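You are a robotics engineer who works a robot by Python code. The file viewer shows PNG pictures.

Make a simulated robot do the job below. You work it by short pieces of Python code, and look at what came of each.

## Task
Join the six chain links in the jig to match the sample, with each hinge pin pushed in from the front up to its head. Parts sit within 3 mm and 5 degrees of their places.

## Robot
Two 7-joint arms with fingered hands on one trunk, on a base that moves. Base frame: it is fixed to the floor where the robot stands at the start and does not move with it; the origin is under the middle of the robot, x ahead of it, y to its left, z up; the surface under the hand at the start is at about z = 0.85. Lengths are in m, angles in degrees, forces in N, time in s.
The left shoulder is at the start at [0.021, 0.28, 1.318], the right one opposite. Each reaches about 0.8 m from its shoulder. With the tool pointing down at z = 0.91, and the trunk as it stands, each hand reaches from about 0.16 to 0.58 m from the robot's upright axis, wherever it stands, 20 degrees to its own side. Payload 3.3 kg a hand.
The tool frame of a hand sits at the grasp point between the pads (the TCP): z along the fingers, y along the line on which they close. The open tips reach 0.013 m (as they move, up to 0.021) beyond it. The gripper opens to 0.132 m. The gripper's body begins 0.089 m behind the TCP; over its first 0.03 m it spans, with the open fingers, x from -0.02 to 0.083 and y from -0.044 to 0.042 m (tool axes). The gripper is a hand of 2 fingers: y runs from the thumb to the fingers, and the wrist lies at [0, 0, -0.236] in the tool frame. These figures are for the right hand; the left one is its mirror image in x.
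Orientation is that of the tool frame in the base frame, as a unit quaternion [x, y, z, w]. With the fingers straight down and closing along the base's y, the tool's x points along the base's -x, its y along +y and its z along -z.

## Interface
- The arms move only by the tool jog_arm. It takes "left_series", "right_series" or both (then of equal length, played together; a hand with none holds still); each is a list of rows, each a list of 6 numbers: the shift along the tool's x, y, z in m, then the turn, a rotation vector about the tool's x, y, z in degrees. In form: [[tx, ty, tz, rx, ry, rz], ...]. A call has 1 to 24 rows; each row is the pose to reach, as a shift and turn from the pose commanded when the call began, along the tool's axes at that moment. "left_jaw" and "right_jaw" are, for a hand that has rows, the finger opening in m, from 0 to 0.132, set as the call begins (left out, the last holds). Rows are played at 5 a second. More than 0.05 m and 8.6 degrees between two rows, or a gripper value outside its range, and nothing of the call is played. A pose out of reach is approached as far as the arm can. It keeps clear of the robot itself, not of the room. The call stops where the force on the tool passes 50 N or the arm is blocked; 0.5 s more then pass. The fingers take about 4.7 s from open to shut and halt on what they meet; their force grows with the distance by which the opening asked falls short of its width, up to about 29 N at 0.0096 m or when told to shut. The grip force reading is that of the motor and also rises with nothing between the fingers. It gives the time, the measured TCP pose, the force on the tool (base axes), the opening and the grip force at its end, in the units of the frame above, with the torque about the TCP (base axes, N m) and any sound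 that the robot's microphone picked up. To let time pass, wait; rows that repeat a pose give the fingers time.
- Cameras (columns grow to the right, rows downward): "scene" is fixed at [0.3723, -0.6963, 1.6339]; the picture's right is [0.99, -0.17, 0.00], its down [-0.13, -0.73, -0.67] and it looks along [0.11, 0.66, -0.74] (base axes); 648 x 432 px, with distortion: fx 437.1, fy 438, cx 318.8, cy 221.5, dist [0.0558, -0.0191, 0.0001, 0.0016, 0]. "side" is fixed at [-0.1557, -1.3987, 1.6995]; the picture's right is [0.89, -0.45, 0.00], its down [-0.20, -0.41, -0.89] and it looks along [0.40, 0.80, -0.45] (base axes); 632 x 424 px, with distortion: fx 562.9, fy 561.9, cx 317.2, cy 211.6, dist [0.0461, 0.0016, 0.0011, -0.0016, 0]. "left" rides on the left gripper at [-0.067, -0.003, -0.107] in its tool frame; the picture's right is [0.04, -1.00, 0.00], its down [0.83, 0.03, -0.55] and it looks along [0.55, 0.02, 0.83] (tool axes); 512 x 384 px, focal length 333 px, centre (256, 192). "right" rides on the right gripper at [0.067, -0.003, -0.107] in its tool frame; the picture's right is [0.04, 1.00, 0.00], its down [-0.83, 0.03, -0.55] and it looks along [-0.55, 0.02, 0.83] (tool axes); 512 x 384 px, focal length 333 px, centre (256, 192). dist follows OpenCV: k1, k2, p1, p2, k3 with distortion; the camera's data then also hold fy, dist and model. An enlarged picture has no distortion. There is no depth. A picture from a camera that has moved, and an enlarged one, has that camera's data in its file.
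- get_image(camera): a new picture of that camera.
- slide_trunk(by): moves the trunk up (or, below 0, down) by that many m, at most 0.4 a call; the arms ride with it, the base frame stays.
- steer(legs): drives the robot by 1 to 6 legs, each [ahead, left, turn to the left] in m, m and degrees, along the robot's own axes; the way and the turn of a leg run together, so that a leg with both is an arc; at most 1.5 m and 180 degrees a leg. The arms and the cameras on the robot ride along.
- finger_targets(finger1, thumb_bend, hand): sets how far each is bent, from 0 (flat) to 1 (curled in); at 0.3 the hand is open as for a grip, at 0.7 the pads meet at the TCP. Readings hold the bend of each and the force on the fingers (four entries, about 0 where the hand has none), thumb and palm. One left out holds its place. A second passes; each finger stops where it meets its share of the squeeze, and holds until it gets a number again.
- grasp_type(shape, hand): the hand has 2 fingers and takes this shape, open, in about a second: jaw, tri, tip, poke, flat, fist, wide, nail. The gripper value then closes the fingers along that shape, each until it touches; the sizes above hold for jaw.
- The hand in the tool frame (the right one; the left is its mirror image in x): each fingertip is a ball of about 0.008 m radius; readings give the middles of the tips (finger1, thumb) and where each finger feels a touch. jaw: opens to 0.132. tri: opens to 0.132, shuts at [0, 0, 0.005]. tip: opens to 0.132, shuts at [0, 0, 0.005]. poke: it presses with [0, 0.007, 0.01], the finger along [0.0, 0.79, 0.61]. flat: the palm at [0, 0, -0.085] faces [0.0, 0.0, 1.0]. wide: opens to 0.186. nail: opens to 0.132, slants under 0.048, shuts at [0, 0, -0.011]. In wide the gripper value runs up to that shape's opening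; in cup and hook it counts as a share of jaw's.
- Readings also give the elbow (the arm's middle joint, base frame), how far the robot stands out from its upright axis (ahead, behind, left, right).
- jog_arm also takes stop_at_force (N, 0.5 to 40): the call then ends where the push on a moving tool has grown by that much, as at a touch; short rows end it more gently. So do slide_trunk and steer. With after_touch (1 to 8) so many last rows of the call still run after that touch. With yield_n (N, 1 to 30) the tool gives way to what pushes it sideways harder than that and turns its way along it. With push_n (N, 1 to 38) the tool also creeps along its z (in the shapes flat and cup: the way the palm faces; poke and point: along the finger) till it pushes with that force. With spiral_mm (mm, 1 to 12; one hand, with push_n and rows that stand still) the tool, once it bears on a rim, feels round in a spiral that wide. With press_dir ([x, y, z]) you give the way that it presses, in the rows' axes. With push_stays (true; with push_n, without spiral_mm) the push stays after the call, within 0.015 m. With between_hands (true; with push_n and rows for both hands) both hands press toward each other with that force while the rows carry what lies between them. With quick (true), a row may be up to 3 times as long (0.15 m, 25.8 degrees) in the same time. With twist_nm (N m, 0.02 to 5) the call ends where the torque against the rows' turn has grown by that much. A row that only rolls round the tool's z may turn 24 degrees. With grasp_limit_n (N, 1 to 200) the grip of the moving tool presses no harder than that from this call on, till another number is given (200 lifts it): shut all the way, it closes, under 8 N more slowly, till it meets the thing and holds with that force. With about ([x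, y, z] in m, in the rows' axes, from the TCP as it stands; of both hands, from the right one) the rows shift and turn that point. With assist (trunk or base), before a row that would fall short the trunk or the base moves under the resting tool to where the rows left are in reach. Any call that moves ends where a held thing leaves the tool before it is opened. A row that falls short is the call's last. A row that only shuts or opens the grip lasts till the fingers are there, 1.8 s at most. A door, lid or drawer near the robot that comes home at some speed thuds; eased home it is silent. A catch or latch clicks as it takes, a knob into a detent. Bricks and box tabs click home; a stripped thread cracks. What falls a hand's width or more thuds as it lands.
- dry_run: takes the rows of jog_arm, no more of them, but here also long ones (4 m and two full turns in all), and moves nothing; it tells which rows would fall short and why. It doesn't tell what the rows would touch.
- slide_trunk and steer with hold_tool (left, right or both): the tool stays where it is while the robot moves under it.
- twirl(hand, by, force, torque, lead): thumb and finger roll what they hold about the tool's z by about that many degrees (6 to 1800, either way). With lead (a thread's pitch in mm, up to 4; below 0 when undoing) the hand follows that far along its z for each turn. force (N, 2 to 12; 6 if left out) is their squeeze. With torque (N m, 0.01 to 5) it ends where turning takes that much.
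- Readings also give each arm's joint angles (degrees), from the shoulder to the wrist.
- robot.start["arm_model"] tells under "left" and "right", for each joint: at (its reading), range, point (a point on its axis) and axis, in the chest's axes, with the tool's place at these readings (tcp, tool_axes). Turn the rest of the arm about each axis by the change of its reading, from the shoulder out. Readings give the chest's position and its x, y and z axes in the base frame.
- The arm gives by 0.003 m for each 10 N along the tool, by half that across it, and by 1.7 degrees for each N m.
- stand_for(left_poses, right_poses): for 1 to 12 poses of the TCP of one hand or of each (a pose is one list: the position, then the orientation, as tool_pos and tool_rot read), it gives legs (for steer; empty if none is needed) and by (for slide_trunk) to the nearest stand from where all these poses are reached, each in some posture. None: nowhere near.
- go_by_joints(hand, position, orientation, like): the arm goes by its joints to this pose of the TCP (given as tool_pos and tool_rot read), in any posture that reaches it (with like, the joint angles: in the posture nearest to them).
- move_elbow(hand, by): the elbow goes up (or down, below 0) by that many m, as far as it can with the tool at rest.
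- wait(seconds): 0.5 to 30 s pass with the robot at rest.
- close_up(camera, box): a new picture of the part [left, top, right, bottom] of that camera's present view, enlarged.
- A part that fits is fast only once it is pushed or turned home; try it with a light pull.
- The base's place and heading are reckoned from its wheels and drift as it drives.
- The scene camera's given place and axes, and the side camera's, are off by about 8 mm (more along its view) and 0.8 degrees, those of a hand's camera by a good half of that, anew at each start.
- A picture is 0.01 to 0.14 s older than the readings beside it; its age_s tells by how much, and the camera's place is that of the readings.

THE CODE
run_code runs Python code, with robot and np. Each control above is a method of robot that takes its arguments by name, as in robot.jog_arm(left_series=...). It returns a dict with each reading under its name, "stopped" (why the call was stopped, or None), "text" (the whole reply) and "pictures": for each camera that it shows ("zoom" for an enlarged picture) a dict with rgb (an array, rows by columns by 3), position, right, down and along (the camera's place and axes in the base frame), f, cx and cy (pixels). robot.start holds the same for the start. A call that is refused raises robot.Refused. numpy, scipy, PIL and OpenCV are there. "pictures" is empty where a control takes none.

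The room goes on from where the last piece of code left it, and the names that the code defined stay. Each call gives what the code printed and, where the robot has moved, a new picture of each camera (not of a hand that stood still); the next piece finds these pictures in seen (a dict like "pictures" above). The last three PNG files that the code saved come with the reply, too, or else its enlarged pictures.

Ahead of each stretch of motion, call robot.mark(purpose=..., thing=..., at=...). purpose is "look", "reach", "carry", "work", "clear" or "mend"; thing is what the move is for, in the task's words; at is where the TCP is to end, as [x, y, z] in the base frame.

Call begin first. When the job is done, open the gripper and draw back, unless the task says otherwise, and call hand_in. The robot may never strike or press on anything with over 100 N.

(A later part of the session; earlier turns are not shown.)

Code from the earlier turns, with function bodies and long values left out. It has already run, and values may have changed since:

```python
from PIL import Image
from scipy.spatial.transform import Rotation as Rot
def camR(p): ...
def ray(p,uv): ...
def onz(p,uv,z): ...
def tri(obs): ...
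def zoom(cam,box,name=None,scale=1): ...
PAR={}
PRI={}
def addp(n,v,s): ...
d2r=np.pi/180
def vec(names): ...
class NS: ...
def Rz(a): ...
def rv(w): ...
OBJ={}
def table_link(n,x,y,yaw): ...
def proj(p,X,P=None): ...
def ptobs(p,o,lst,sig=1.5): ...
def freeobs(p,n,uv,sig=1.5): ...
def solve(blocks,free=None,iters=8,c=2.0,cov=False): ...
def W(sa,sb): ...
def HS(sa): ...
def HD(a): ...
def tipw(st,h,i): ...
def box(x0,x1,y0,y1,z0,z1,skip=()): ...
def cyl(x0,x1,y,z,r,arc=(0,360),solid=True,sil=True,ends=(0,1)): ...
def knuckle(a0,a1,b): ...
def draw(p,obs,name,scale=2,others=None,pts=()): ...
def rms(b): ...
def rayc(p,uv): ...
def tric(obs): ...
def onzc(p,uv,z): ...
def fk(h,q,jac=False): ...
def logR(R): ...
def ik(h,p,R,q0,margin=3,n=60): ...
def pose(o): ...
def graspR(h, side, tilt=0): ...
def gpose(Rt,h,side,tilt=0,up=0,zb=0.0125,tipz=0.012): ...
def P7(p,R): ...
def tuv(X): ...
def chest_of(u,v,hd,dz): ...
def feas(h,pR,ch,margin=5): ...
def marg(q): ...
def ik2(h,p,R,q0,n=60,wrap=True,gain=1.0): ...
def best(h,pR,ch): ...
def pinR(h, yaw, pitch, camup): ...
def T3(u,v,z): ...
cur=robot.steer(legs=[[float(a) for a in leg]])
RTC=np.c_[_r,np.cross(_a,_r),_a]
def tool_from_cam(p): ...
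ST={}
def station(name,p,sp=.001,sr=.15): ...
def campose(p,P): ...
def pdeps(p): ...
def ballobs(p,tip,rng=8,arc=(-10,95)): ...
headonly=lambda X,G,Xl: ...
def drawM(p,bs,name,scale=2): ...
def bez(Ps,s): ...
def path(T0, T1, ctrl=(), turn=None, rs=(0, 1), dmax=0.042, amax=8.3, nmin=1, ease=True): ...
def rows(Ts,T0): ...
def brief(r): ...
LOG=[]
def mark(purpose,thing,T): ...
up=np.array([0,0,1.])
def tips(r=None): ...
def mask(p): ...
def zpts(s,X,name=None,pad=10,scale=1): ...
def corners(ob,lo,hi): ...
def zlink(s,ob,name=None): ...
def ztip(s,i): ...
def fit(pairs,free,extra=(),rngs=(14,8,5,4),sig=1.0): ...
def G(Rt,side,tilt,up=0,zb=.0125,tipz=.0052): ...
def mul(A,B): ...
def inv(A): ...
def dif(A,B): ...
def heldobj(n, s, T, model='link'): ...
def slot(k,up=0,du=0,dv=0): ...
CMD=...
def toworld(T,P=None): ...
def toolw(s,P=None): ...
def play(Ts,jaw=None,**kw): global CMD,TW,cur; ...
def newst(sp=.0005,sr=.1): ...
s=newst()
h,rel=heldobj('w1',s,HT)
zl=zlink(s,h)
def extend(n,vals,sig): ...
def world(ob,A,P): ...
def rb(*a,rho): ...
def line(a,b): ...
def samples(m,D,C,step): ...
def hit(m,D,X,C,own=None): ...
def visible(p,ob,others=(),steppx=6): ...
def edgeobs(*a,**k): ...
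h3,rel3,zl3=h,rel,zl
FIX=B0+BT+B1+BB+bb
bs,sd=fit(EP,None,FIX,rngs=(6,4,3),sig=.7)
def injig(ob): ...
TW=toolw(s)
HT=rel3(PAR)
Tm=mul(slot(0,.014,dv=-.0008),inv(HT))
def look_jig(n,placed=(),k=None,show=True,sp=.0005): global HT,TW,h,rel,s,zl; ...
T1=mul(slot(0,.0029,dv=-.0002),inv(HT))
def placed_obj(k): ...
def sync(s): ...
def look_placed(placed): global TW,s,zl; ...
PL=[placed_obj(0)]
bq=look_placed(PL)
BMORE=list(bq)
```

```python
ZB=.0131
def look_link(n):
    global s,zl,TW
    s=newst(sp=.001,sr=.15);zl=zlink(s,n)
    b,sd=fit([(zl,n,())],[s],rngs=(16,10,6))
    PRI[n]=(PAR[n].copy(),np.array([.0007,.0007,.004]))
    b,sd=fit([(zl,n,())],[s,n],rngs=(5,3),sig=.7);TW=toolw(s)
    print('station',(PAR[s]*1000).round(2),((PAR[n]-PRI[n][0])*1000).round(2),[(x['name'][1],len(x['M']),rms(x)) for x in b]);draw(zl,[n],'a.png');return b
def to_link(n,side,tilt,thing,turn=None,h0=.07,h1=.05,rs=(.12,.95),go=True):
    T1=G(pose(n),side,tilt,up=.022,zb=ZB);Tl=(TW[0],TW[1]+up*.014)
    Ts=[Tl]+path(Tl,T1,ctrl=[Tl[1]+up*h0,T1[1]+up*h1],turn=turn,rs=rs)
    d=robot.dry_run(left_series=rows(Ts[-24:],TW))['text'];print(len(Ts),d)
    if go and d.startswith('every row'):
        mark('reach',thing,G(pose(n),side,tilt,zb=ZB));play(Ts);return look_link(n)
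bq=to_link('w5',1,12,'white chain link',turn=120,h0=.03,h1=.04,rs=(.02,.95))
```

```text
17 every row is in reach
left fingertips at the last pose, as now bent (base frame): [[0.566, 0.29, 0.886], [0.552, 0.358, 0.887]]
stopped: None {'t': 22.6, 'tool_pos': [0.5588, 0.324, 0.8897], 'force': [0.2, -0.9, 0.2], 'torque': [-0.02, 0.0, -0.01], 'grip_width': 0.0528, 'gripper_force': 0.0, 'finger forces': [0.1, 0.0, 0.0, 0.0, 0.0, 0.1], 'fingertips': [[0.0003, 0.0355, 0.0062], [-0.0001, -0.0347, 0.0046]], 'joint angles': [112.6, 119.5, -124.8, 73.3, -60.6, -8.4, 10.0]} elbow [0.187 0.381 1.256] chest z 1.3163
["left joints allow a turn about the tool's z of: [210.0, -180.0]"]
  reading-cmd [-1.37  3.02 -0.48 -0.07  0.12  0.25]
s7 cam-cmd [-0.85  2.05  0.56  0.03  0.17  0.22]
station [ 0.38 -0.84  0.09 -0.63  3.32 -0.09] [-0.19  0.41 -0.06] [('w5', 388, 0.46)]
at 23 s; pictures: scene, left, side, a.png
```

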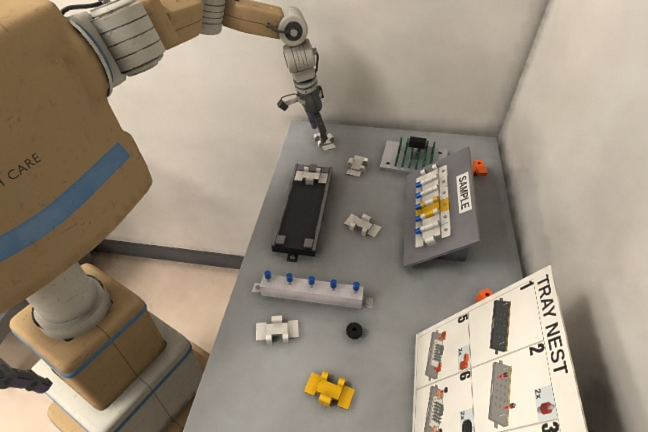

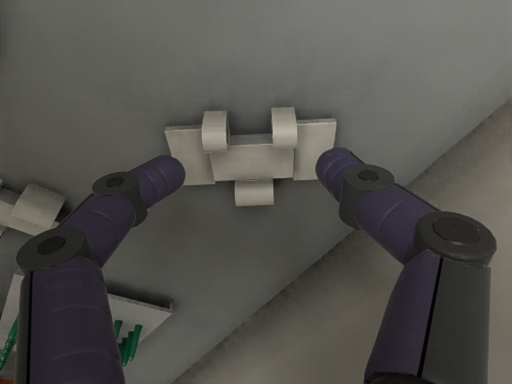

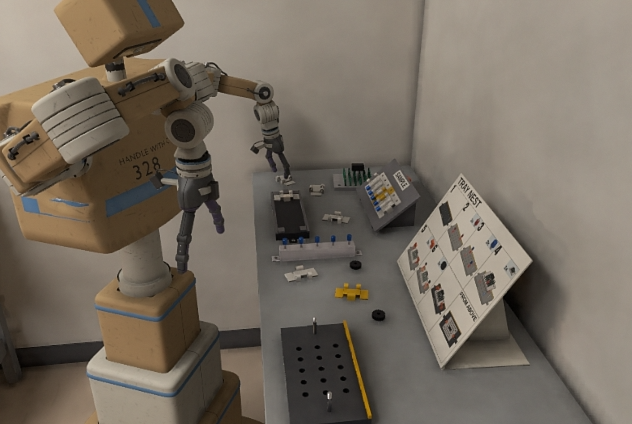

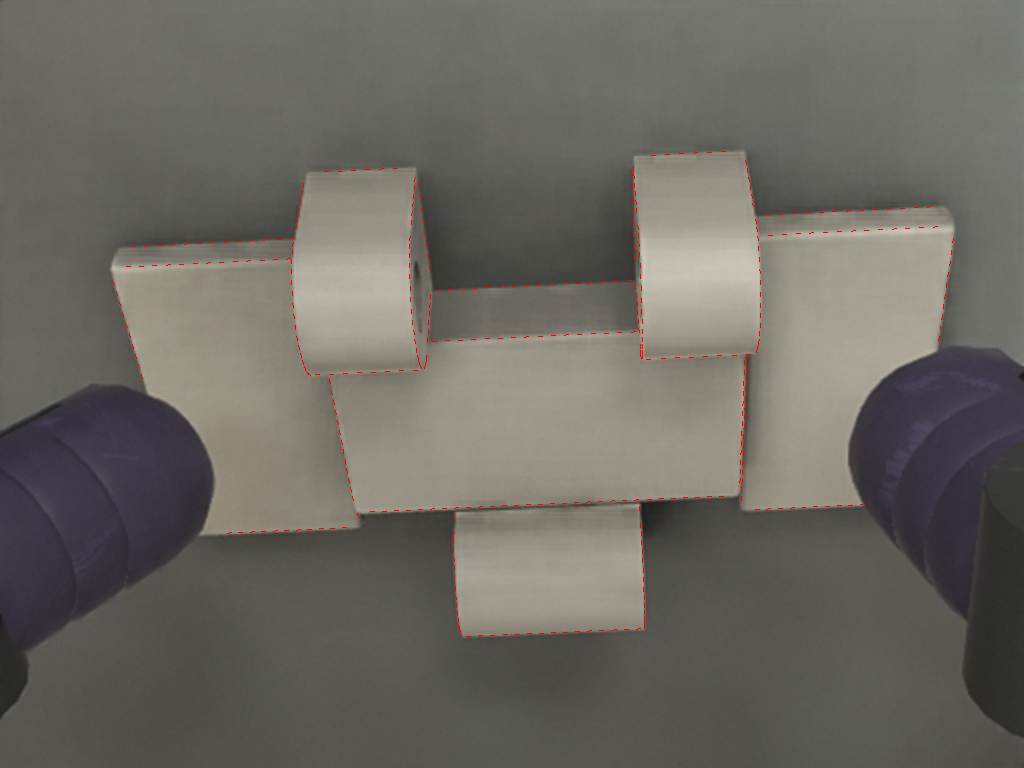

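```python
BMORE+=bq
def grasp_link(n,side,tilt):
    global HT
    Tg=G(pose(n),side,tilt,zb=ZB)
    play(path(TW,Tg,dmax=.01),stop_at_force=8)
    assert not cur['stopped']
    play([TW],jaw=.034,grasp_limit_n=12)
    assert .035<cur['left_grip_width']<.042 and cur['left_gripper_force']>5
    s=newst();sync(s);h,rel=heldobj(n,s,mul(inv(TW),pose(n)));zl=zlink(s,h)
    b,sd=fit([(zl,h,())],[h],rngs=(12,8,5,3));print('in hand',(PAR[h]*1000).round(2),rms(b[0]));HT=rel(PAR)
def carry_link(k,thing,turn,h0=.09,h1=.04,rs=(.12,.95),hover=.0205):
    T1=mul(slot(k,hover),inv(HT))
    Ts=path(TW,T1,ctrl=[TW[1]+up*h0,T1[1]+up*h1],turn=turn,rs=rs)
    d=robot.dry_run(left_series=rows(Ts[-24:],TW))['text'];print(len(Ts),d)
    assert d.startswith('every row')
    mark('carry',thing,mul(slot(k),inv(HT)));play(Ts)
grasp_link('w5',1,12)
carry_link(1,'white chain link',-120,h0=.10,h1=.04,rs=(.08,.92))
bq=look_jig('w5',PL,sp=.001)
```

```text
stopped: None {'t': 24.0, 'tool_pos': [0.5575, 0.3232, 0.8694], 'force': [0.6, -0.9, -0.1], 'torque': [-0.04, 0.02, 0.0], 'grip_width': 0.0528, 'gripper_force': 0.1, 'finger forces': [0.3, 0.0, 0.0, 0.0, 0.0, 0.0], 'fingertips': [[0.0003, 0.0355, 0.0062], [-0.0001, -0.0347, 0.0046]], 'joint angles': [116.0, 119.0, -131.6, 70.9, -56.4, -7.7, 9.2]} elbow [0.193 0.38  1.247] chest z 1.3164
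['left_touch: [[-0.0026, 0.0357, 0.0156], -]', "left joints allow a turn about the tool's z of: [210.0, -210.0]"]
  reading-cmd [-1.47  2.19  0.75 -0.09  0.26 -0.1 ]
stopped: None {'t': 25.1, 'tool_pos': [0.5572, 0.3233, 0.8689], 'force': [-1.3, -1.3, 0.2], 'torque': [-0.02, 0.03, -0.02], 'grip_width': 0.0378, 'gripper_force': 11.9, 'finger forces': [13.2, 0.0, 0.1, 0.0, 11.7, 0.0], 'fingertips': [[0.0003, 0.0267, 0.0048], [0.0004, -0.0267, 0.0044]], 'joint angles': [116.0, 119.0, -131.7, 70.9, -56.4, -7.7, 9.2]} elbow [0.193 0.38  1.247] chest z 1.3163
['left_mean force: [-0.05, 0.05, 0.62]', 'left_touch: [[-0.0001, 0.0226, 0.0052], [-0.0001, -0.0224, 0.0047]]', "left joints allow a turn about the tool's z of: [210.0, -210.0]"]
  reading-cmd [-1.79  2.19  0.25  0.02  0.31 -0.09]
s8 cam-cmd [-0.51  1.22  0.27 -0.07  0.27 -0.1 ]
in hand [ 0.32 -0.37  1.5   0.02  1.9   3.78] 0.41
17 every row is in reach
left fingertips at the last pose, as now bent (base frame): [[0.478, 0.145, 0.905], [0.527, 0.128, 0.906]]
stopped: None {'t': 29.0, 'tool_pos': [0.5016, 0.1369, 0.9102], 'force': [-0.3, 0.3, 0.4], 'torque': [-0.03, -0.04, -0.01], 'grip_width': 0.0365, 'gripper_force': 6.9, 'finger forces': [11.9, 0.0, 0.1, 0.0, 9.8, 0.1], 'fingertips': [[0.0, 0.0267, 0.0048], [0.0004, -0.0267, 0.0044]], 'joint angles': [90.9, 105.8, -117.7, 98.8, -59.4, 7.3, -73.3]} elbow [0.244 0.378 1.304] chest z 1.317
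['left_touch: [[0.0, 0.0222, 0.0061], [0.0001, -0.0222, 0.0045]]', "left joints allow a turn about the tool's z of: [100.0, -250.0]"]
  reading-cmd [-2.2   0.03  0.9  -0.2   0.21  0.04]
s9 cam-cmd [-1.85  0.88  0.6  -0.3   0.08  0.17]
station [ 0.11 -2.71 -0.32 -0.31  1.64  3.79] in hand [ -1.75   1.27   0.5    3.4  -11.24  -0.97] [('J', 259, 0.37), ('k0', 258, 0.56), ('J', 549, 0.45), ('k0', 5, 0.62), ('w5_s9', 221, 0.49), ('J', 240, 0.5), ('k0', 149, 0.5)]
held [-1.09 57.82 19.73  0.25 -0.73  0.17]
k0 [ 0.46 95.14  0.    0.    0.    0.05]
at 29 s; pictures: scene, left, side, a.png, b.png
```

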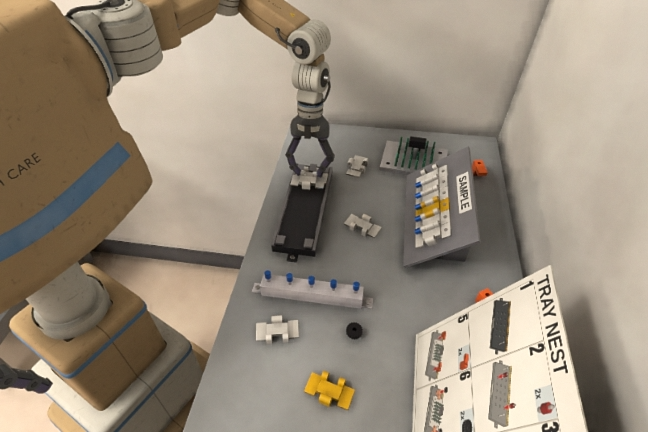

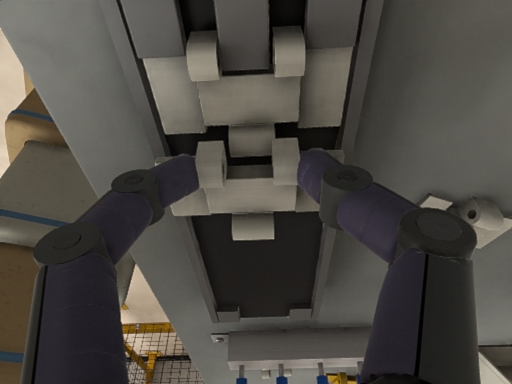

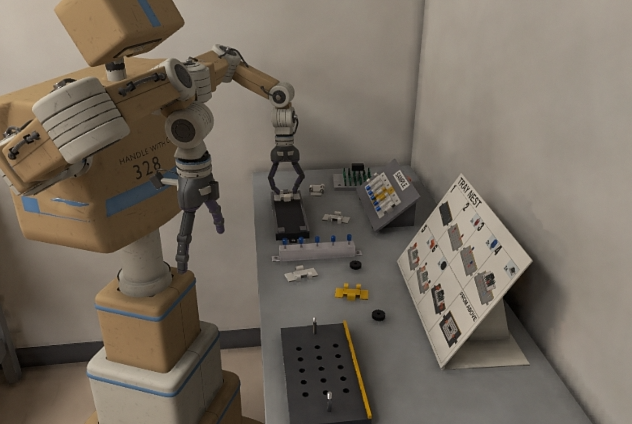

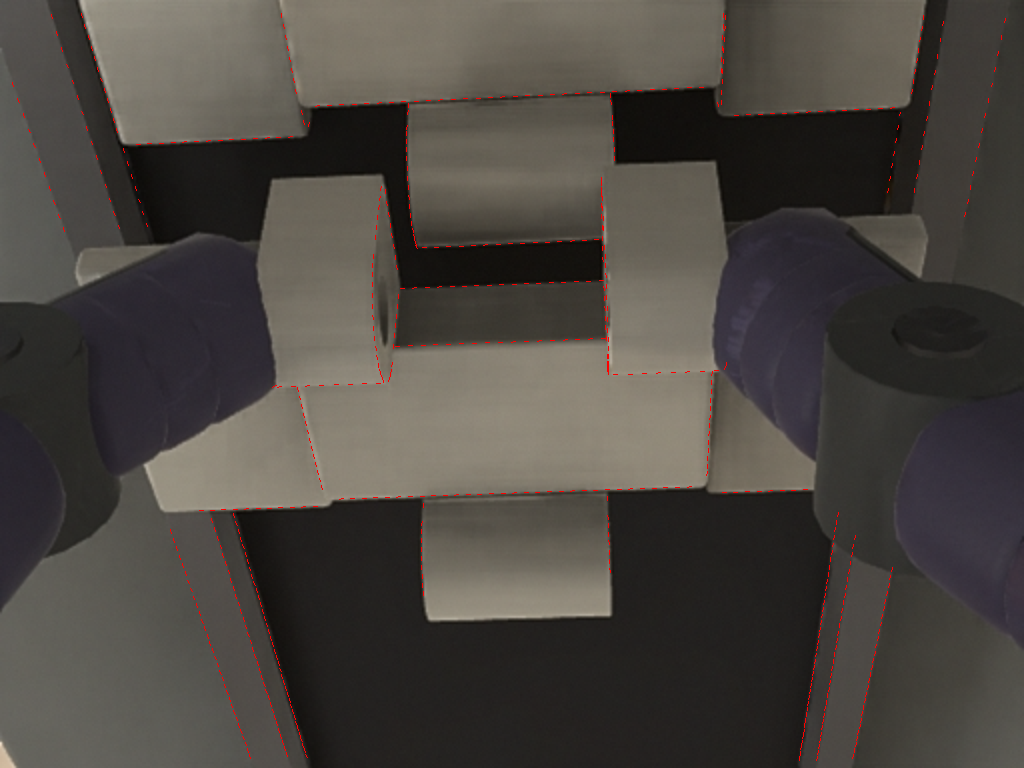

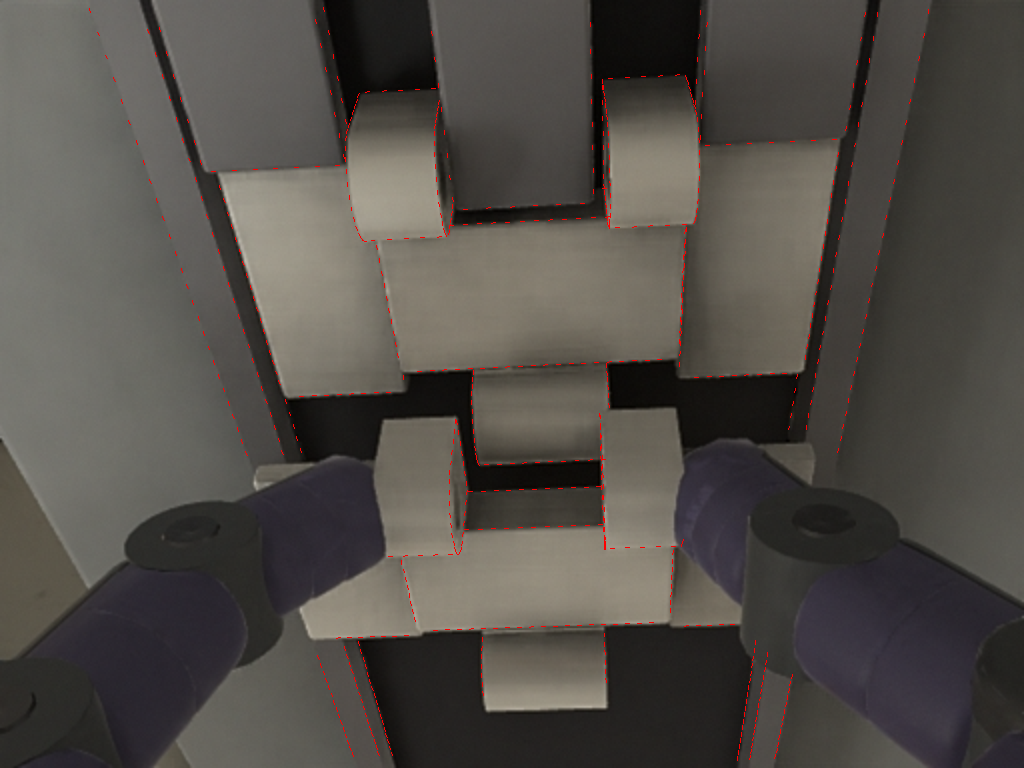

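```python
def inhand(hn):
    sn=hn.split('_')[-1];R,t=mul(inv(pose(hn)),toolw(sn));return np.r_[(R@[0,0,.0052]+t)*1000,logR(R@graspR('left',1,12).T)/d2r].round(2)
for hn in [k for k in OBJ if '_s' in k]: print(hn,inhand(hn))
b=[x for x in bq if x['name'][1]==h][0];r=b['fn'](PAR)*b['sg']
for g in np.unique(b['G'],axis=0):
    m=(b['G']==g).all(1);print(g,m.sum(),r[m].mean().round(2),r[m].std().round(2),b['M'][m].mean(0).round())
```

```text
w1_s2 [ 0.27 19.28 12.13 -1.2  -0.26  0.06]
w1_s3 [ 0.54 19.14 12.38  0.08  0.43 -0.12]
w1_s4 [ 0.53 19.11 12.33 -0.07  0.37 -0.1 ]
w1_s5 [ 0.64 19.13 12.32  0.01  0.45 -0.09]
w5_s8 [-0.22 19.04 11.54 -0.   -0.11 -0.22]
w5_s9 [ 1.44 17.87 10.96 -0.2   0.53 -0.16]
[0 1 0] 8 -0.01 0.05 [383. 246.]
[1 1 0] 11 0.02 0.16 [129. 255.]
[2 1 0] 31 0.01 0.33 [258. 247.]
[2 2 0] 17 0.26 0.14 [251. 142.]
[2 3 1] 17 -0.61 0.22 [251. 172.]
[2 5 0] 13 0.51 0.07 [155. 220.]
[2 7 0] 13 -0.35 0.27 [355. 213.]
[3 9 0] 1 -0.45 0.0 [211. 253.]
[ 3 11  0] 1 0.08 0.0 [304. 250.]
[4 0 0] 9 -0.15 0.11 [211. 280.]
[4 1 0] 7 0.16 0.16 [305. 272.]
[6 4 0] 7 0.02 0.13 [301. 114.]
[6 8 0] 6 0.15 0.15 [303. 157.]
[6 9 0] 6 -0.31 0.69 [301. 102.]
[7 0 0] 19 -0.57 0.69 [304. 163.]
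[7 4 0] 8 -0.2 0.18 [333. 187.]
[9 6 0] 8 0.01 0.1 [196. 115.]
[ 9 10  0] 6 0.18 0.21 [198. 161.]
[ 9 11  0] 6 0.43 0.79 [190. 107.]
[10  0  0] 1 0.56 0.0 [137. 193.]
[10  1  0] 18 0.66 0.93 [190. 166.]
[10  4  0] 8 -0.07 0.19 [165. 193.]
at 29 s; pictures: none, as the robot has not moved
```

```python
for oth in [(),('J',),('k0',)]:
    A,uv,N,G_,X=visible(zl,h,oth);print(oth,len(A),[tuple(g[:2].tolist()) for g in np.unique(G_,axis=0)])
```

```text
() 225 [(0, 1), (1, 1), (2, 1), (2, 2), (2, 3), (2, 5), (2, 7), (3, 9), (3, 11), (4, 0), (4, 1), (6, 4), (6, 8), (6, 9), (7, 0), (7, 1), (7, 4), (9, 6), (9, 10), (9, 11), (10, 0), (10, 1), (10, 4)]
('J',) 225 [(0, 1), (1, 1), (2, 1), (2, 2), (2, 3), (2, 5), (2, 7), (3, 9), (3, 11), (4, 0), (4, 1), (6, 4), (6, 8), (6, 9), (7, 0), (7, 1), (7, 4), (9, 6), (9, 10), (9, 11), (10, 0), (10, 1), (10, 4)]
('k0',) 225 [(0, 1), (1, 1), (2, 1), (2, 2), (2, 3), (2, 5), (2, 7), (3, 9), (3, 11), (4, 0), (4, 1), (6, 4), (6, 8), (6, 9), (7, 0), (7, 1), (7, 4), (9, 6), (9, 10), (9, 11), (10, 0), (10, 1), (10, 4)]
at 29 s; pictures: none, as the robot has not moved
```

```python
R,t=pose(h);Rc,C=campose(zl,PAR);Cl=(C-t)@R
A,T,G_=samples('link',PAR['link'],Cl,.001);Xl=A@PAR['link'];X=Xl@R.T+t
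for g in [(4,4),(6,2),(9,2)]:
    m=(G_[:,0]==g[0])&(G_[:,1]==g[1]);print(g,m.sum(),Xl[m][:1],hit('link',PAR['link'],Xl[m],Cl,G_[m,0]).sum(),proj(zl,X[m])[:1])
    for c,r in zl['balls']:
        V=X[m]-C;Ln=np.linalg.norm(V,axis=1);V=V/Ln[:,None];s_=np.clip(V@(c-C),0,Ln);k=(np.linalg.norm(C+V*s_[:,None]-c,axis=1)<=r).sum()
        if k: print('ball',(c-t)@R,r,k)
print(Cl,PAR['link'])
```

```text
(4, 4) 20 [[-0.0095 -0.023   0.0169]] 0 [[217.4591 310.9183]]
(6, 2) 8 [[0.012  0.0259 0.    ]] 0 [[309.0582  82.8526]]
(9, 2) 8 [[-0.0194  0.0259  0.    ]] 0 [[144.2049  89.5887]]
[0.0076 0.1104 0.1115] [0.0215 0.0414 0.0187 0.0037 0.0209 0.0115 0.0086 0.019  0.0113 0.0069 0.0101 0.0104 0.021  0.0033 0.0005 0.0004]
at 29 s; pictures: none, as the robot has not moved
```

```python
for n,T in (('CMD',CMD),('TW',TW),('HT',HT)): print(n,np.linalg.svd(T[0])[1]-1)
def orth(M): u,_,vt=np.linalg.svd(M);return u@vt
RTC=orth(RTC)
def mul(A,B):
    M=A[0]@B[0];return 1.5*M-.5*M@M.T@M,A[0]@B[1]+A[1]
# rebuild the commanded chain from the rows really sent
ST['sA']=(orth(ST['sA'][0]),ST['sA'][1]);C_=ST['sA'];chain=[]
for a,b,r in LOG:
    rw=rows([b],a)[0];C_=mul(C_,(Rot.from_rotvec(rw[3:],degrees=True).as_matrix(),np.array(rw[:3])));chain.append(C_)
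for k in ST:
    if k!='sA':
        i=int(np.argmin([np.linalg.norm(c[1]-ST[k][1]) for c in chain]));print(k,i,dif(chain[i],ST[k]));ST[k]=chain[i]
CMD=chain[-1];TW=toolw('s9');HT=(orth(HT[0]),HT[1])
bq=look_jig('w5',PL,sp=.001);print(inhand(h))
```

```text
CMD [-0.003  -0.0095 -0.0122]
TW [-0.003  -0.0095 -0.0122]
HT [-0.0003 -0.0013 -0.0019]
s1 0 [ 0.  0. -0.  0.  0.  0.]
s2 1 [ 0.  0. -0.  0.  0.  0.]
s3 3 [ 0.  0. -0.  0.  0.  0.]
s4 4 [ 0.  0. -0.  0.  0.  0.]
s5 5 [ 0.  0. -0.  0.  0.  0.]
s6 6 [ 0.  0. -0.  0.  0.  0.]
s7 8 [ 0.03  0.06 -0.05  0.    0.    0.  ]
s8 9 [ 0.02  0.07 -0.07  0.    0.    0.  ]
s9 11 [-0.07 -1.05  0.44  0.    0.    0.  ]
s10 cam-cmd [-1.77  1.94  0.16 -0.3   0.08  0.17]
station [-0.38 -1.52 -0.16 -1.66  1.93  1.94] in hand [ 0.92 -0.77 -1.48  3.32 -1.21  2.07] [('J', 272, 0.34), ('k0', 252, 0.5), ('J', 552, 0.48), ('w5_s10', 275, 0.45), ('J', 249, 0.39), ('k0', 146, 0.4)]
held [-1.21 56.81 18.85  0.36 -0.81  0.18]
k0 [ 0.46 95.06  0.    0.    0.   -0.01]
[ 0.73 18.97 12.42 -0.39  0.6  -0.28]
at 29 s; pictures: a.png, b.png
```

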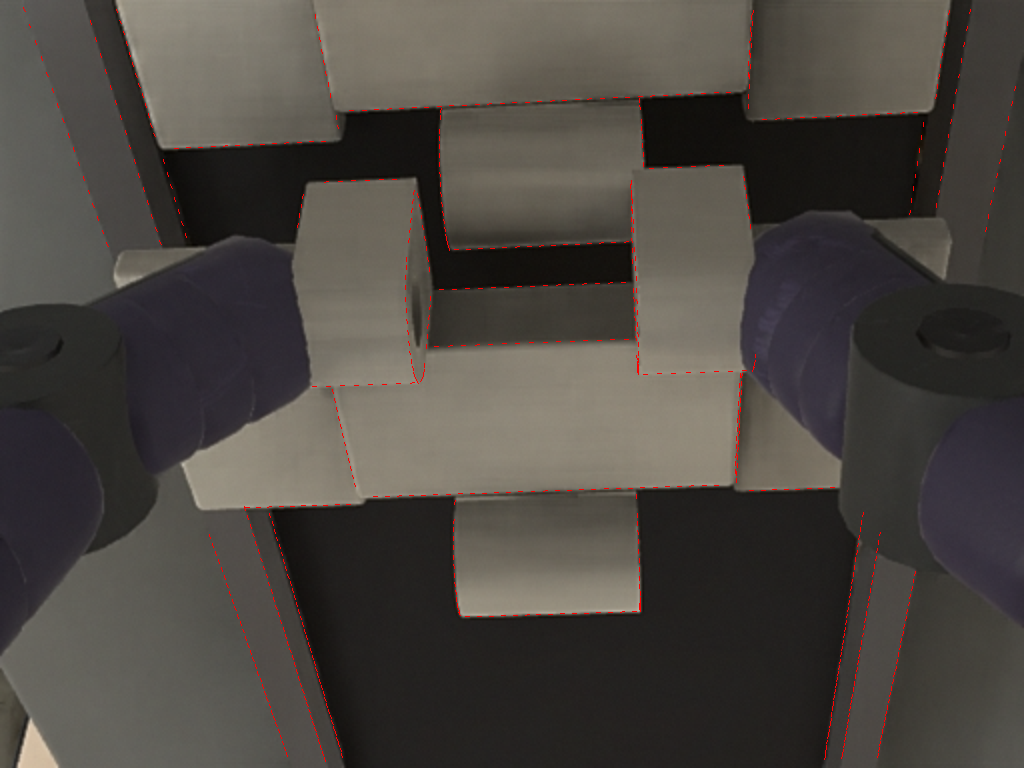

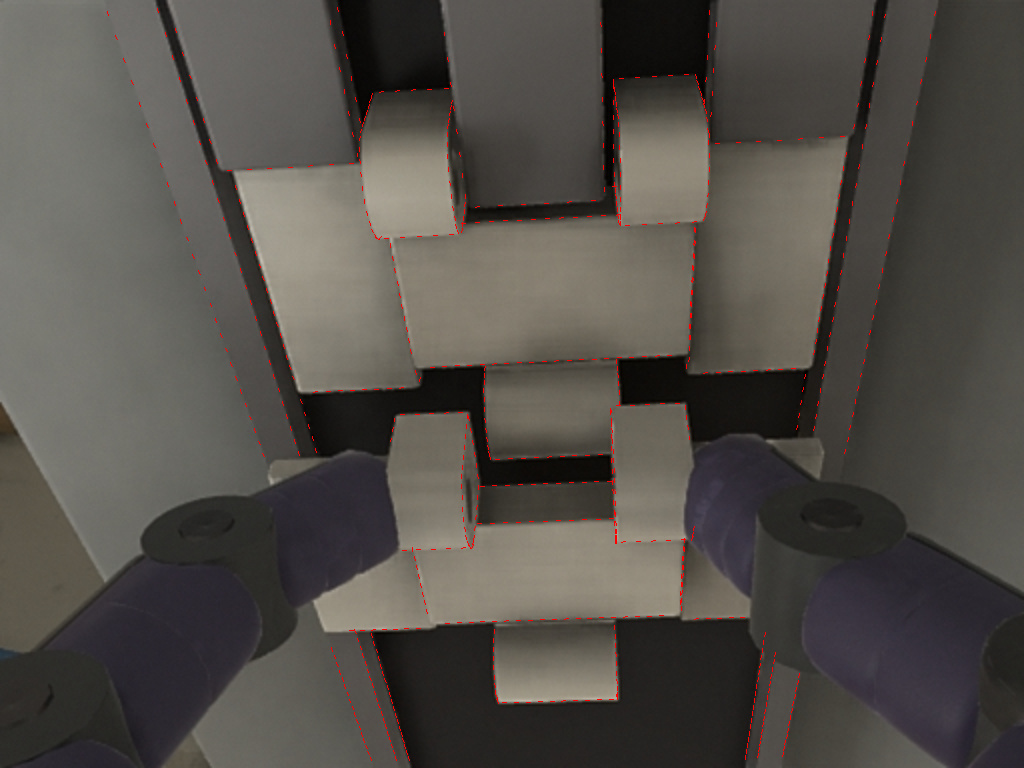

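```python
BMORE=list(bq)
def lower1(k,du,dv=-.0007,z=.0055):
    z0=max(injig(h)[2]/1000-.0005,.0195)
    Ta=mul(slot(k,z0,du,dv),inv(HT));Tb=mul(slot(k,.0185,du,dv),inv(HT));T1=mul(slot(k,z,du,dv),inv(HT))
    play([Ta,Tb]+path(Tb,T1,dmax=.005),stop_at_force=3)
lower1(1,.0003)
bq=look_jig('w5',PL);print(inhand(h));b=[x for x in bq if x['name'][1]==h][0];print([tuple(g[:2].tolist()) for g in np.unique(b['G'],axis=0)])
```

```text
stopped: None {'t': 30.7, 'tool_pos': [0.5033, 0.1355, 0.8959], 'force': [0.2, 0.2, -0.6], 'torque': [-0.03, 0.01, -0.01], 'grip_width': 0.0363, 'gripper_force': 7.2, 'finger forces': [9.5, 0.0, 0.0, 0.0, 8.4, 0.0], 'fingertips': [[0.0, 0.0267, 0.0048], [0.0005, -0.026, 0.0049]], 'joint angles': [89.9, 103.1, -120.8, 96.3, -55.8, 8.8, -73.2]} elbow [0.259 0.38  1.301] chest z 1.317
['left_touch: [[-0.0002, 0.0231, 0.0059], [0.0, -0.0211, 0.0048]]', "left joints allow a turn about the tool's z of: [100.0, -250.0]"]
  reading-cmd [-1.89  0.7  -0.36 -0.05  0.09  0.06]
s11 cam-cmd [-1.94  1.43  0.79 -0.2  -0.    0.13]
station [-0.63 -1.59  0.93 -0.05  0.69  1.45] in hand [ 0.18  0.03 -0.58 19.59  2.72 -1.49] [('J', 303, 0.31), ('k0', 247, 0.57), ('J', 636, 0.54), ('w5_s11', 243, 0.5), ('J', 203, 0.51), ('k0', 202, 0.77)]
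held [ 0.28 56.24  5.97  1.23  0.12 -0.11]
k0 [ 0.49 95.12  0.    0.    0.    0.01]
[ 0.49 19.2  12.63 -1.51  0.45 -0.2 ]
[(0, 1), (0, 5), (1, 1), (2, 1), (2, 3), (2, 5), (2, 7), (3, 9), (3, 11), (4, 0), (4, 1), (4, 4), (6, 2), (6, 4), (6, 8), (6, 9), (6, 11), (7, 0), (7, 1), (7, 4), (9, 2), (9, 9), (9, 10), (9, 11), (10, 0), (10, 1), (10, 4)]
at 31 s; pictures: scene, left, side, a.png, b.png
```

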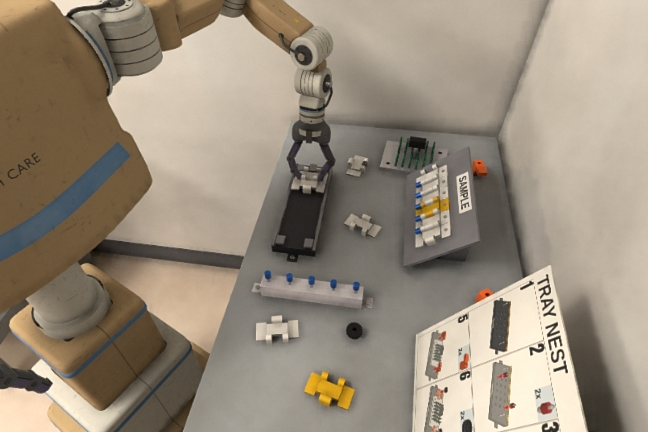

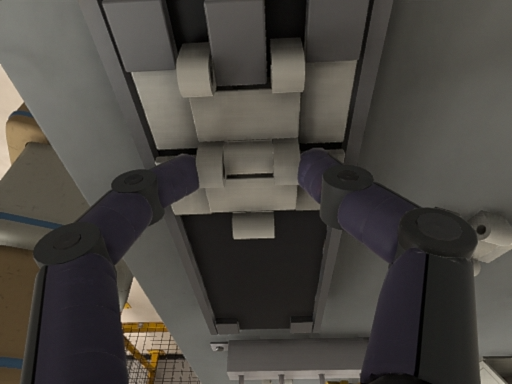

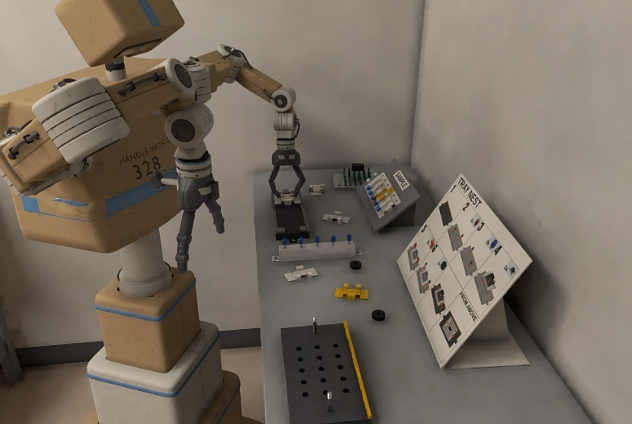

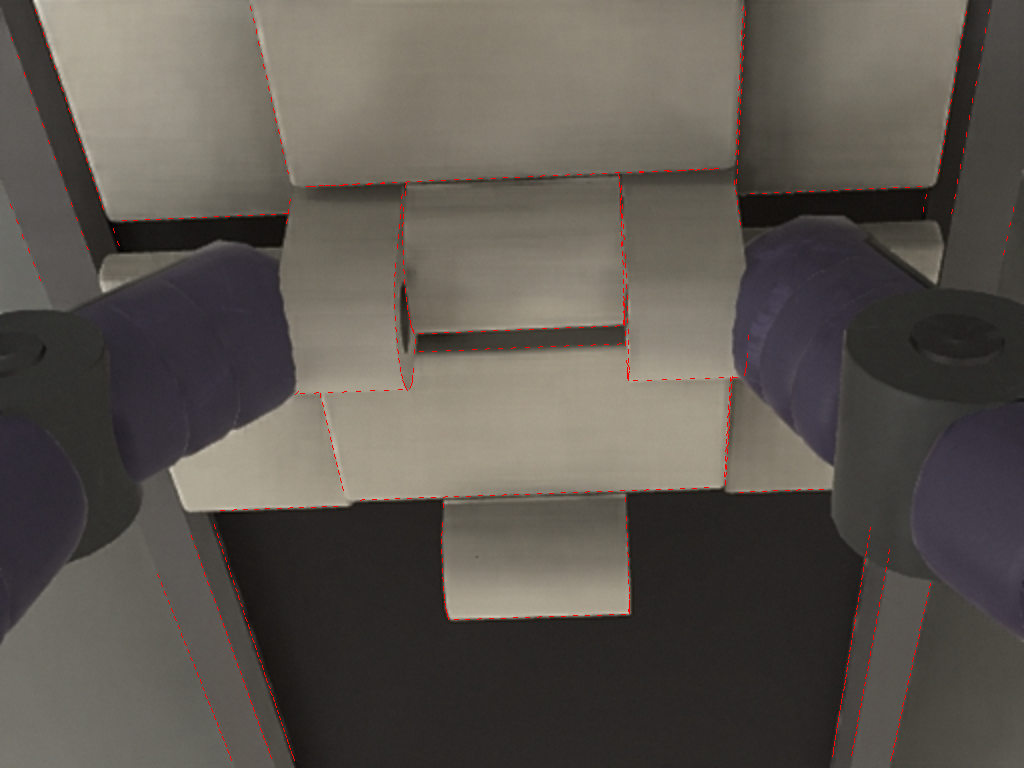

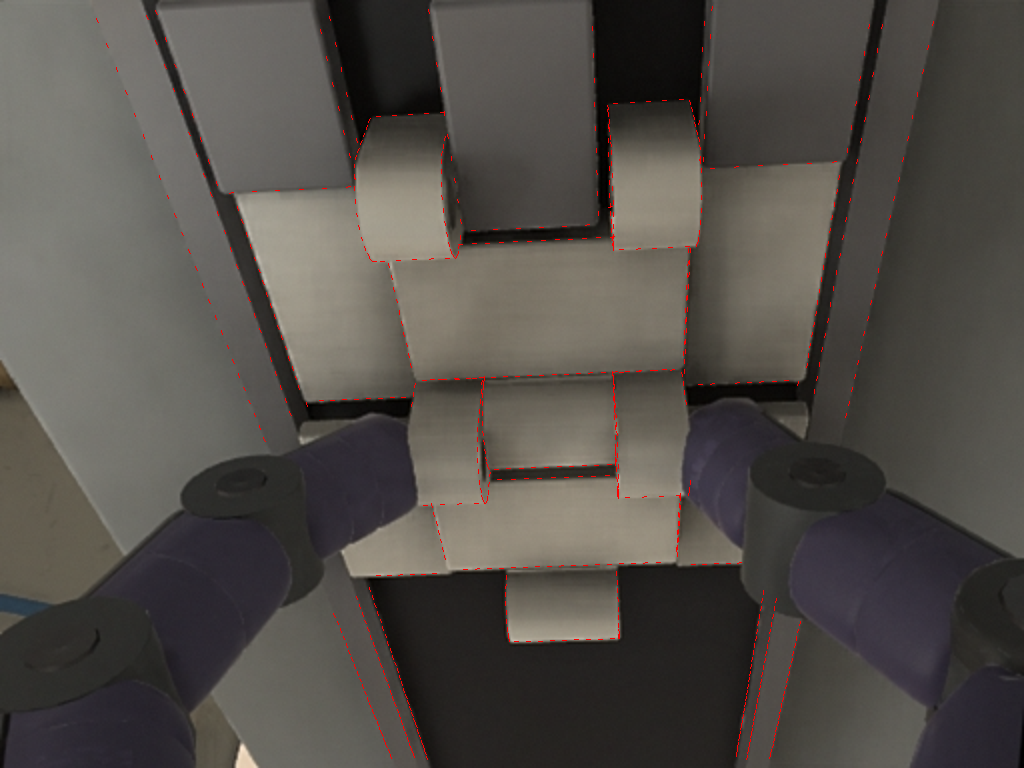

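```python
HP=np.array([0,.019,.0113])
def setdown(k,du,dv,thing,z=.0001):
    Lw=mul(TW,HT);Sw=slot(k,z,du,dv);w=logR(Sw[0].T@Lw[0]);Rn=Sw[0]@rv([np.clip(w[0],0,.03),0,0])
    T1=mul((Rn,Sw[0]@HP+Sw[1]-Rn@HP),inv(HT))
    play(path(TW,T1,dmax=.004,nmin=2),stop_at_force=4)
def release(k,thing):
    mark('clear',thing,TW);play([TW],jaw=.052)
    PL.append(placed_obj(k));return look_placed(PL[-3:])
setdown(1,.0003,0,'white chain link')
bq=look_jig('w5',PL,show=False);e=injig(h)
if abs(e[1]-57)<.6 and e[2]<1.3: bq=release(1,'white chain link')
```

```text
stopped: stopped in row 2 (left hand): the force on the tool changed by as much as was asked; the commanded pose now lies on the row's line, as far along as the tool got {'t': 31.9, 'tool_pos': [0.5042, 0.1365, 0.8914], 'force': [-2.1, 0.6, 1.8], 'torque': [-0.01, -0.05, -0.02], 'grip_width': 0.0365, 'gripper_force': 7.5, 'finger forces': [12.0, 0.0, 0.0, 0.0, 10.0, 0.1], 'fingertips': [[0.0, 0.0267, 0.0048], [0.0, -0.0263, 0.0045]], 'joint angles': [89.4, 102.4, -122.3, 95.4, -53.9, 9.2, -73.3]} elbow [0.26  0.378 1.304] chest z 1.317
['left_touch: [[-0.0001, 0.0228, 0.0064], [-0.0011, -0.0226, 0.0058]]', "left joints allow a turn about the tool's z of: [100.0, -250.0]", "stopped in row 2 (left hand): the force on the tool changed by as much as was asked; the commanded pose now lies on the row's line, as far along as the tool got"]
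s12 cam-cmd [-0.18  2.05  0.3   0.17 -0.18  0.06]
station [ 0.29 -2.68 -0.18  2.87 -3.12  0.27] in hand [-0.07 -0.06  0.19 -9.43 -1.6   1.87] [('J', 330, 0.4), ('k0', 236, 0.52), ('J', 655, 0.5), ('k0', 25, 0.9), ('w5_s12', 189, 0.43), ('J', 166, 0.63), ('k0', 235, 0.73)]
held [ 0.1  57.4   0.18  0.71 -0.06 -0.01]
k0 [ 0.37 95.3   0.    0.    0.   -0.1 ]
stopped: None {'t': 33.2, 'tool_pos': [0.5038, 0.1369, 0.8912], 'force': [1.2, 0.1, 0.0], 'torque': [-0.02, -0.02, -0.01], 'grip_width': 0.0551, 'gripper_force': 11.8, 'finger forces': [0.0, 0.0, 0.0, 0.0, 0.9, 0.1], 'fingertips': [[0.0002, 0.0344, 0.0035], [0.0002, -0.0364, 0.004]], 'joint angles': [89.4, 102.3, -122.4, 95.4, -53.8, 9.2, -73.2]} elbow [0.261 0.378 1.303] chest z 1.317
['left_mean force: [-0.26, -0.19, 1.41]', 'left_touch: [-, [-0.0052, -0.0396, 0.0131]]', "left joints allow a turn about the tool's z of: [100.0, -250.0]"]
  reading-cmd [-0.51  0.24 -0.2   0.    0.    0.  ]
s13 cam-cmd [ 0.08  0.8  -1.14  0.07 -0.1  -0.02]
station [ 0.58 -2.65 -0.56  3.62 -2.49  0.53] [('J', 351, 0.48), ('k0', 238, 0.6), ('k1', 150, 0.55), ('J', 703, 0.56), ('k0', 26, 1.09), ('k1', 172, 0.53), ('J', 192, 0.69), ('k0', 256, 0.76), ('k1', 253, 0.55)]
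k0 [ 0.33 95.26  0.    0.    0.   -0.19]
k1 [ 0.34 57.88  0.    0.    0.   -0.14]
at 33 s; pictures: scene, left, side, a.png
```

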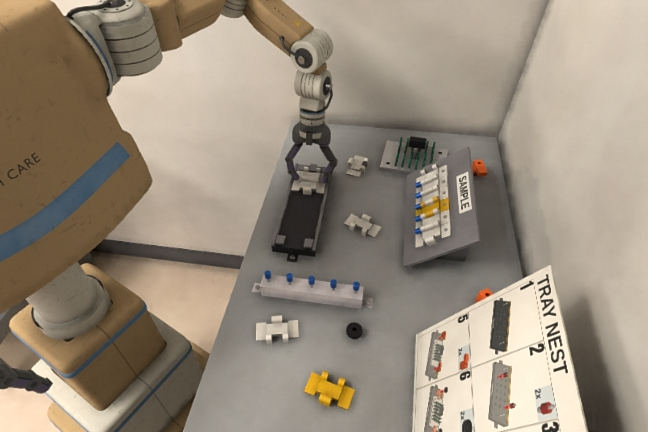

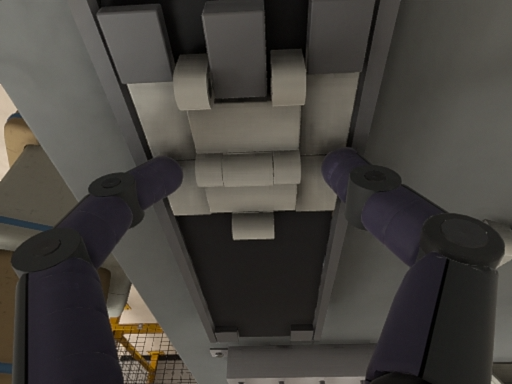

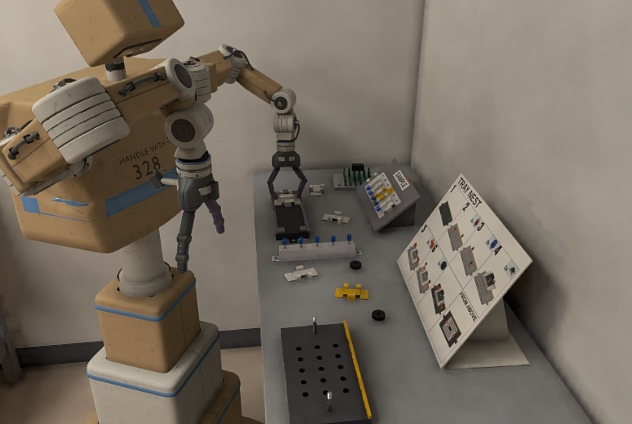

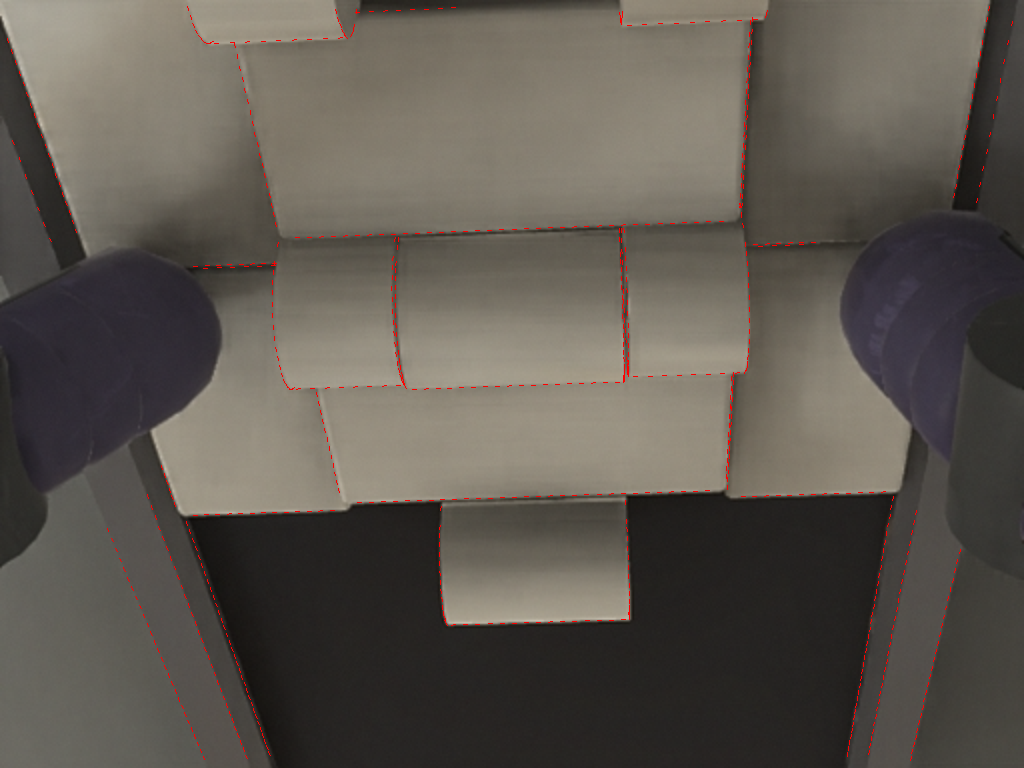

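```python
def stack(cam,box,n=6):
    ps=[zoom(cam,box) for i in range(n)];p=ps[0];p['rgb']=np.mean([np.asarray(q['rgb']).astype(float) for q in ps],0);return p
def crop(p,box,name,sc=6):
    im=Image.fromarray(np.clip(np.asarray(p['rgb']),0,255).astype(np.uint8)).crop([int(b) for b in box]);im.resize((im.width*sc,im.height*sc),Image.BICUBIC).save(name)
p=stack('scene',[412,195,448,219],3);crop(p,(0,0,648,436),'a.png',2);print(p['f'])
p=stack('side',[372,186,404,208],3);crop(p,(0,0,632,421),'b.png',2);print(p['f'])
```

```text
6983.6
8904.7
at 33 s; pictures: a.png, b.png
```

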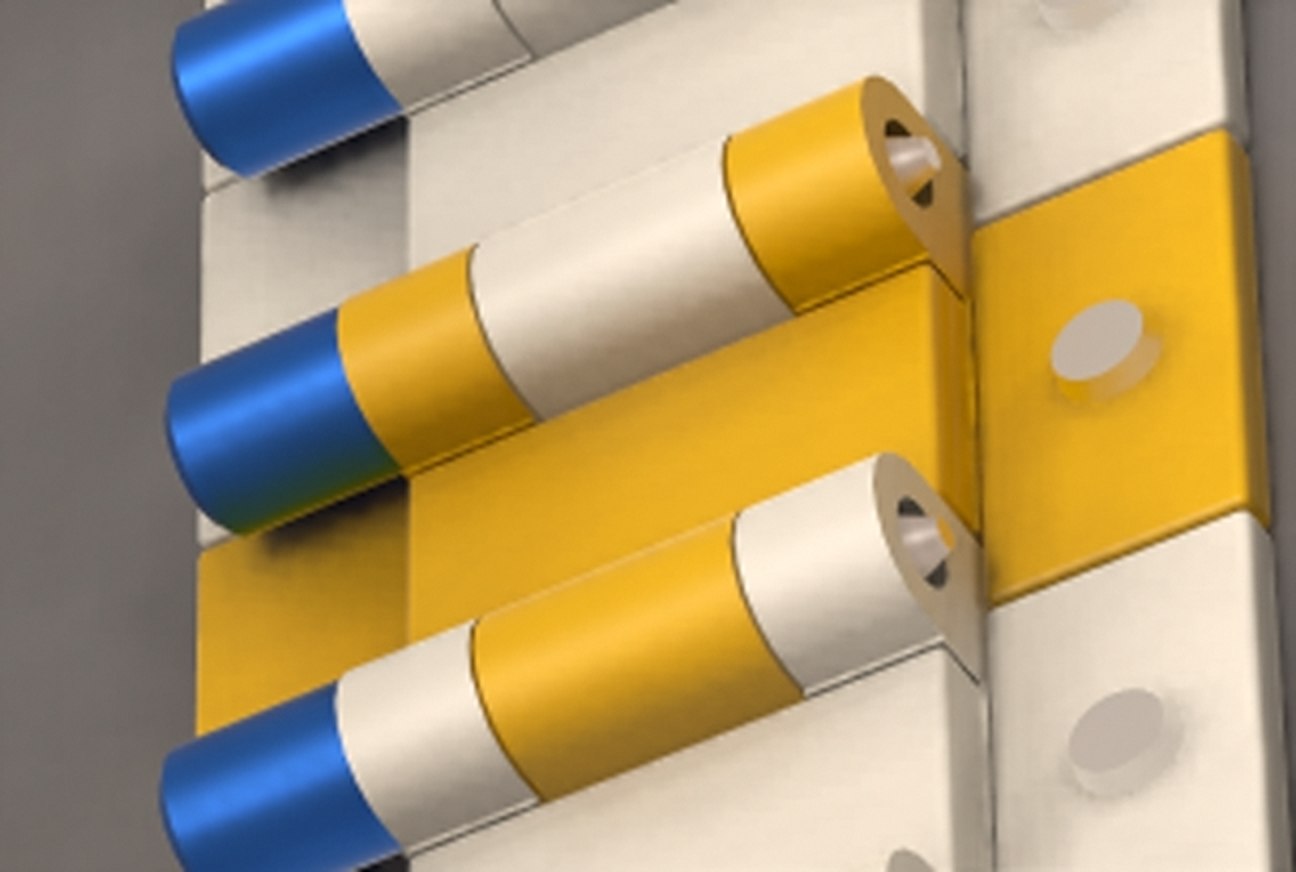

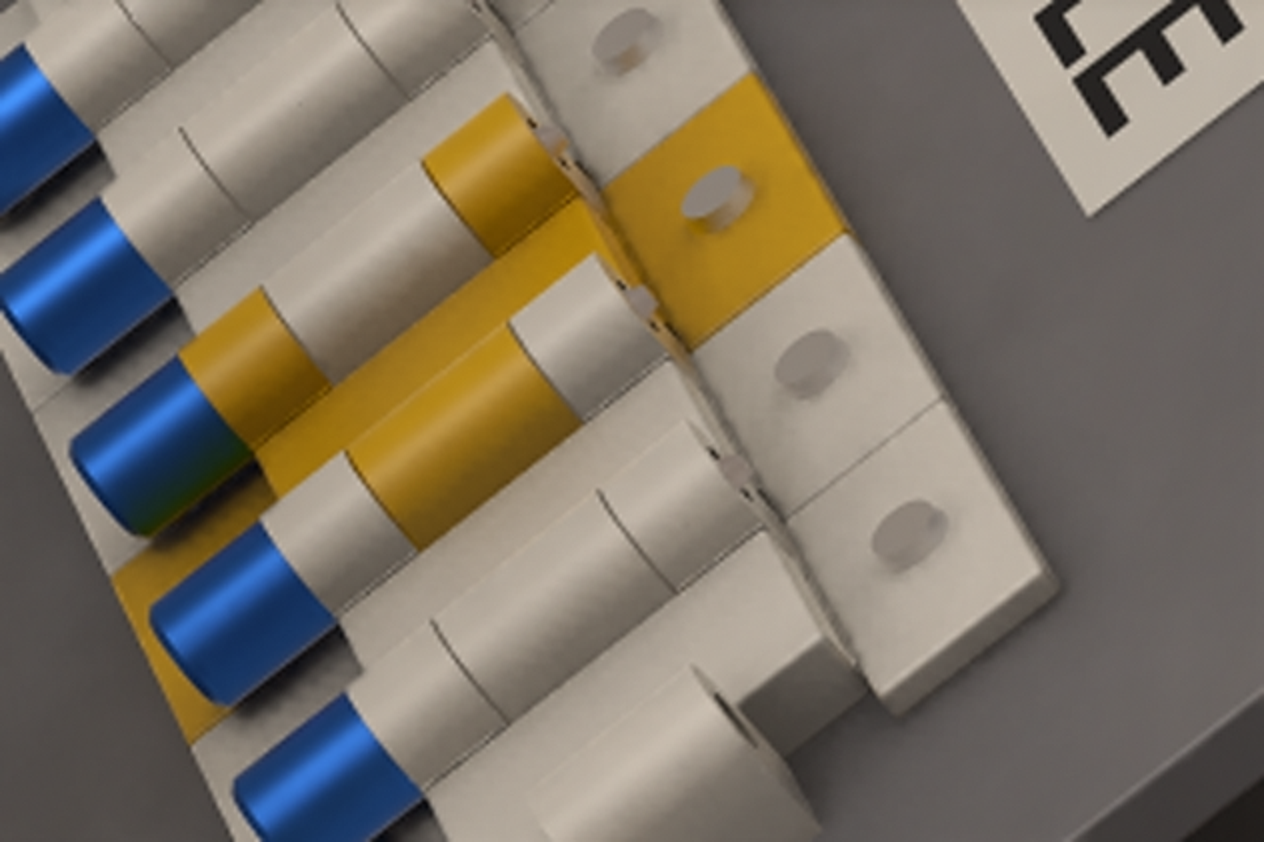

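```python
BMORE+=bq
bq=to_link('w4',-1,-3,'white chain link',turn=78,h0=.03,h1=.04,rs=(.02,.95))
```

```text
12 every row is in reach
left fingertips at the last pose, as now bent (base frame): [[0.644, 0.163, 0.887], [0.679, 0.222, 0.887]]
stopped: None {'t': 36.1, 'tool_pos': [0.6616, 0.1911, 0.8909], 'force': [-0.1, -0.1, 0.1], 'torque': [0.04, 0.01, -0.02], 'grip_width': 0.0527, 'gripper_force': 0.1, 'finger forces': [0.0, 0.0, 0.0, 0.1, 0.0, 0.1], 'fingertips': [[0.0, 0.0341, 0.0051], [0.0002, -0.0348, 0.0045]], 'joint angles': [77.1, 76.6, -117.6, 47.3, -52.6, 24.1, -6.8]} elbow [0.37  0.316 1.284] chest z 1.3172
["left joints allow a turn about the tool's z of: [170.0, -230.0]"]
  reading-cmd [ 0.71  1.07  0.23  0.13 -0.1  -0.21]
s14 cam-cmd [ 1.64  0.52  0.94  0.01 -0.12 -0.01]
station [ 1.1  -1.53 -0.4   1.87  0.01 -0.06] [-0.54  0.75  0.39] [('w4', 454, 0.48)]
at 36 s; pictures: scene, left, side, a.png
```

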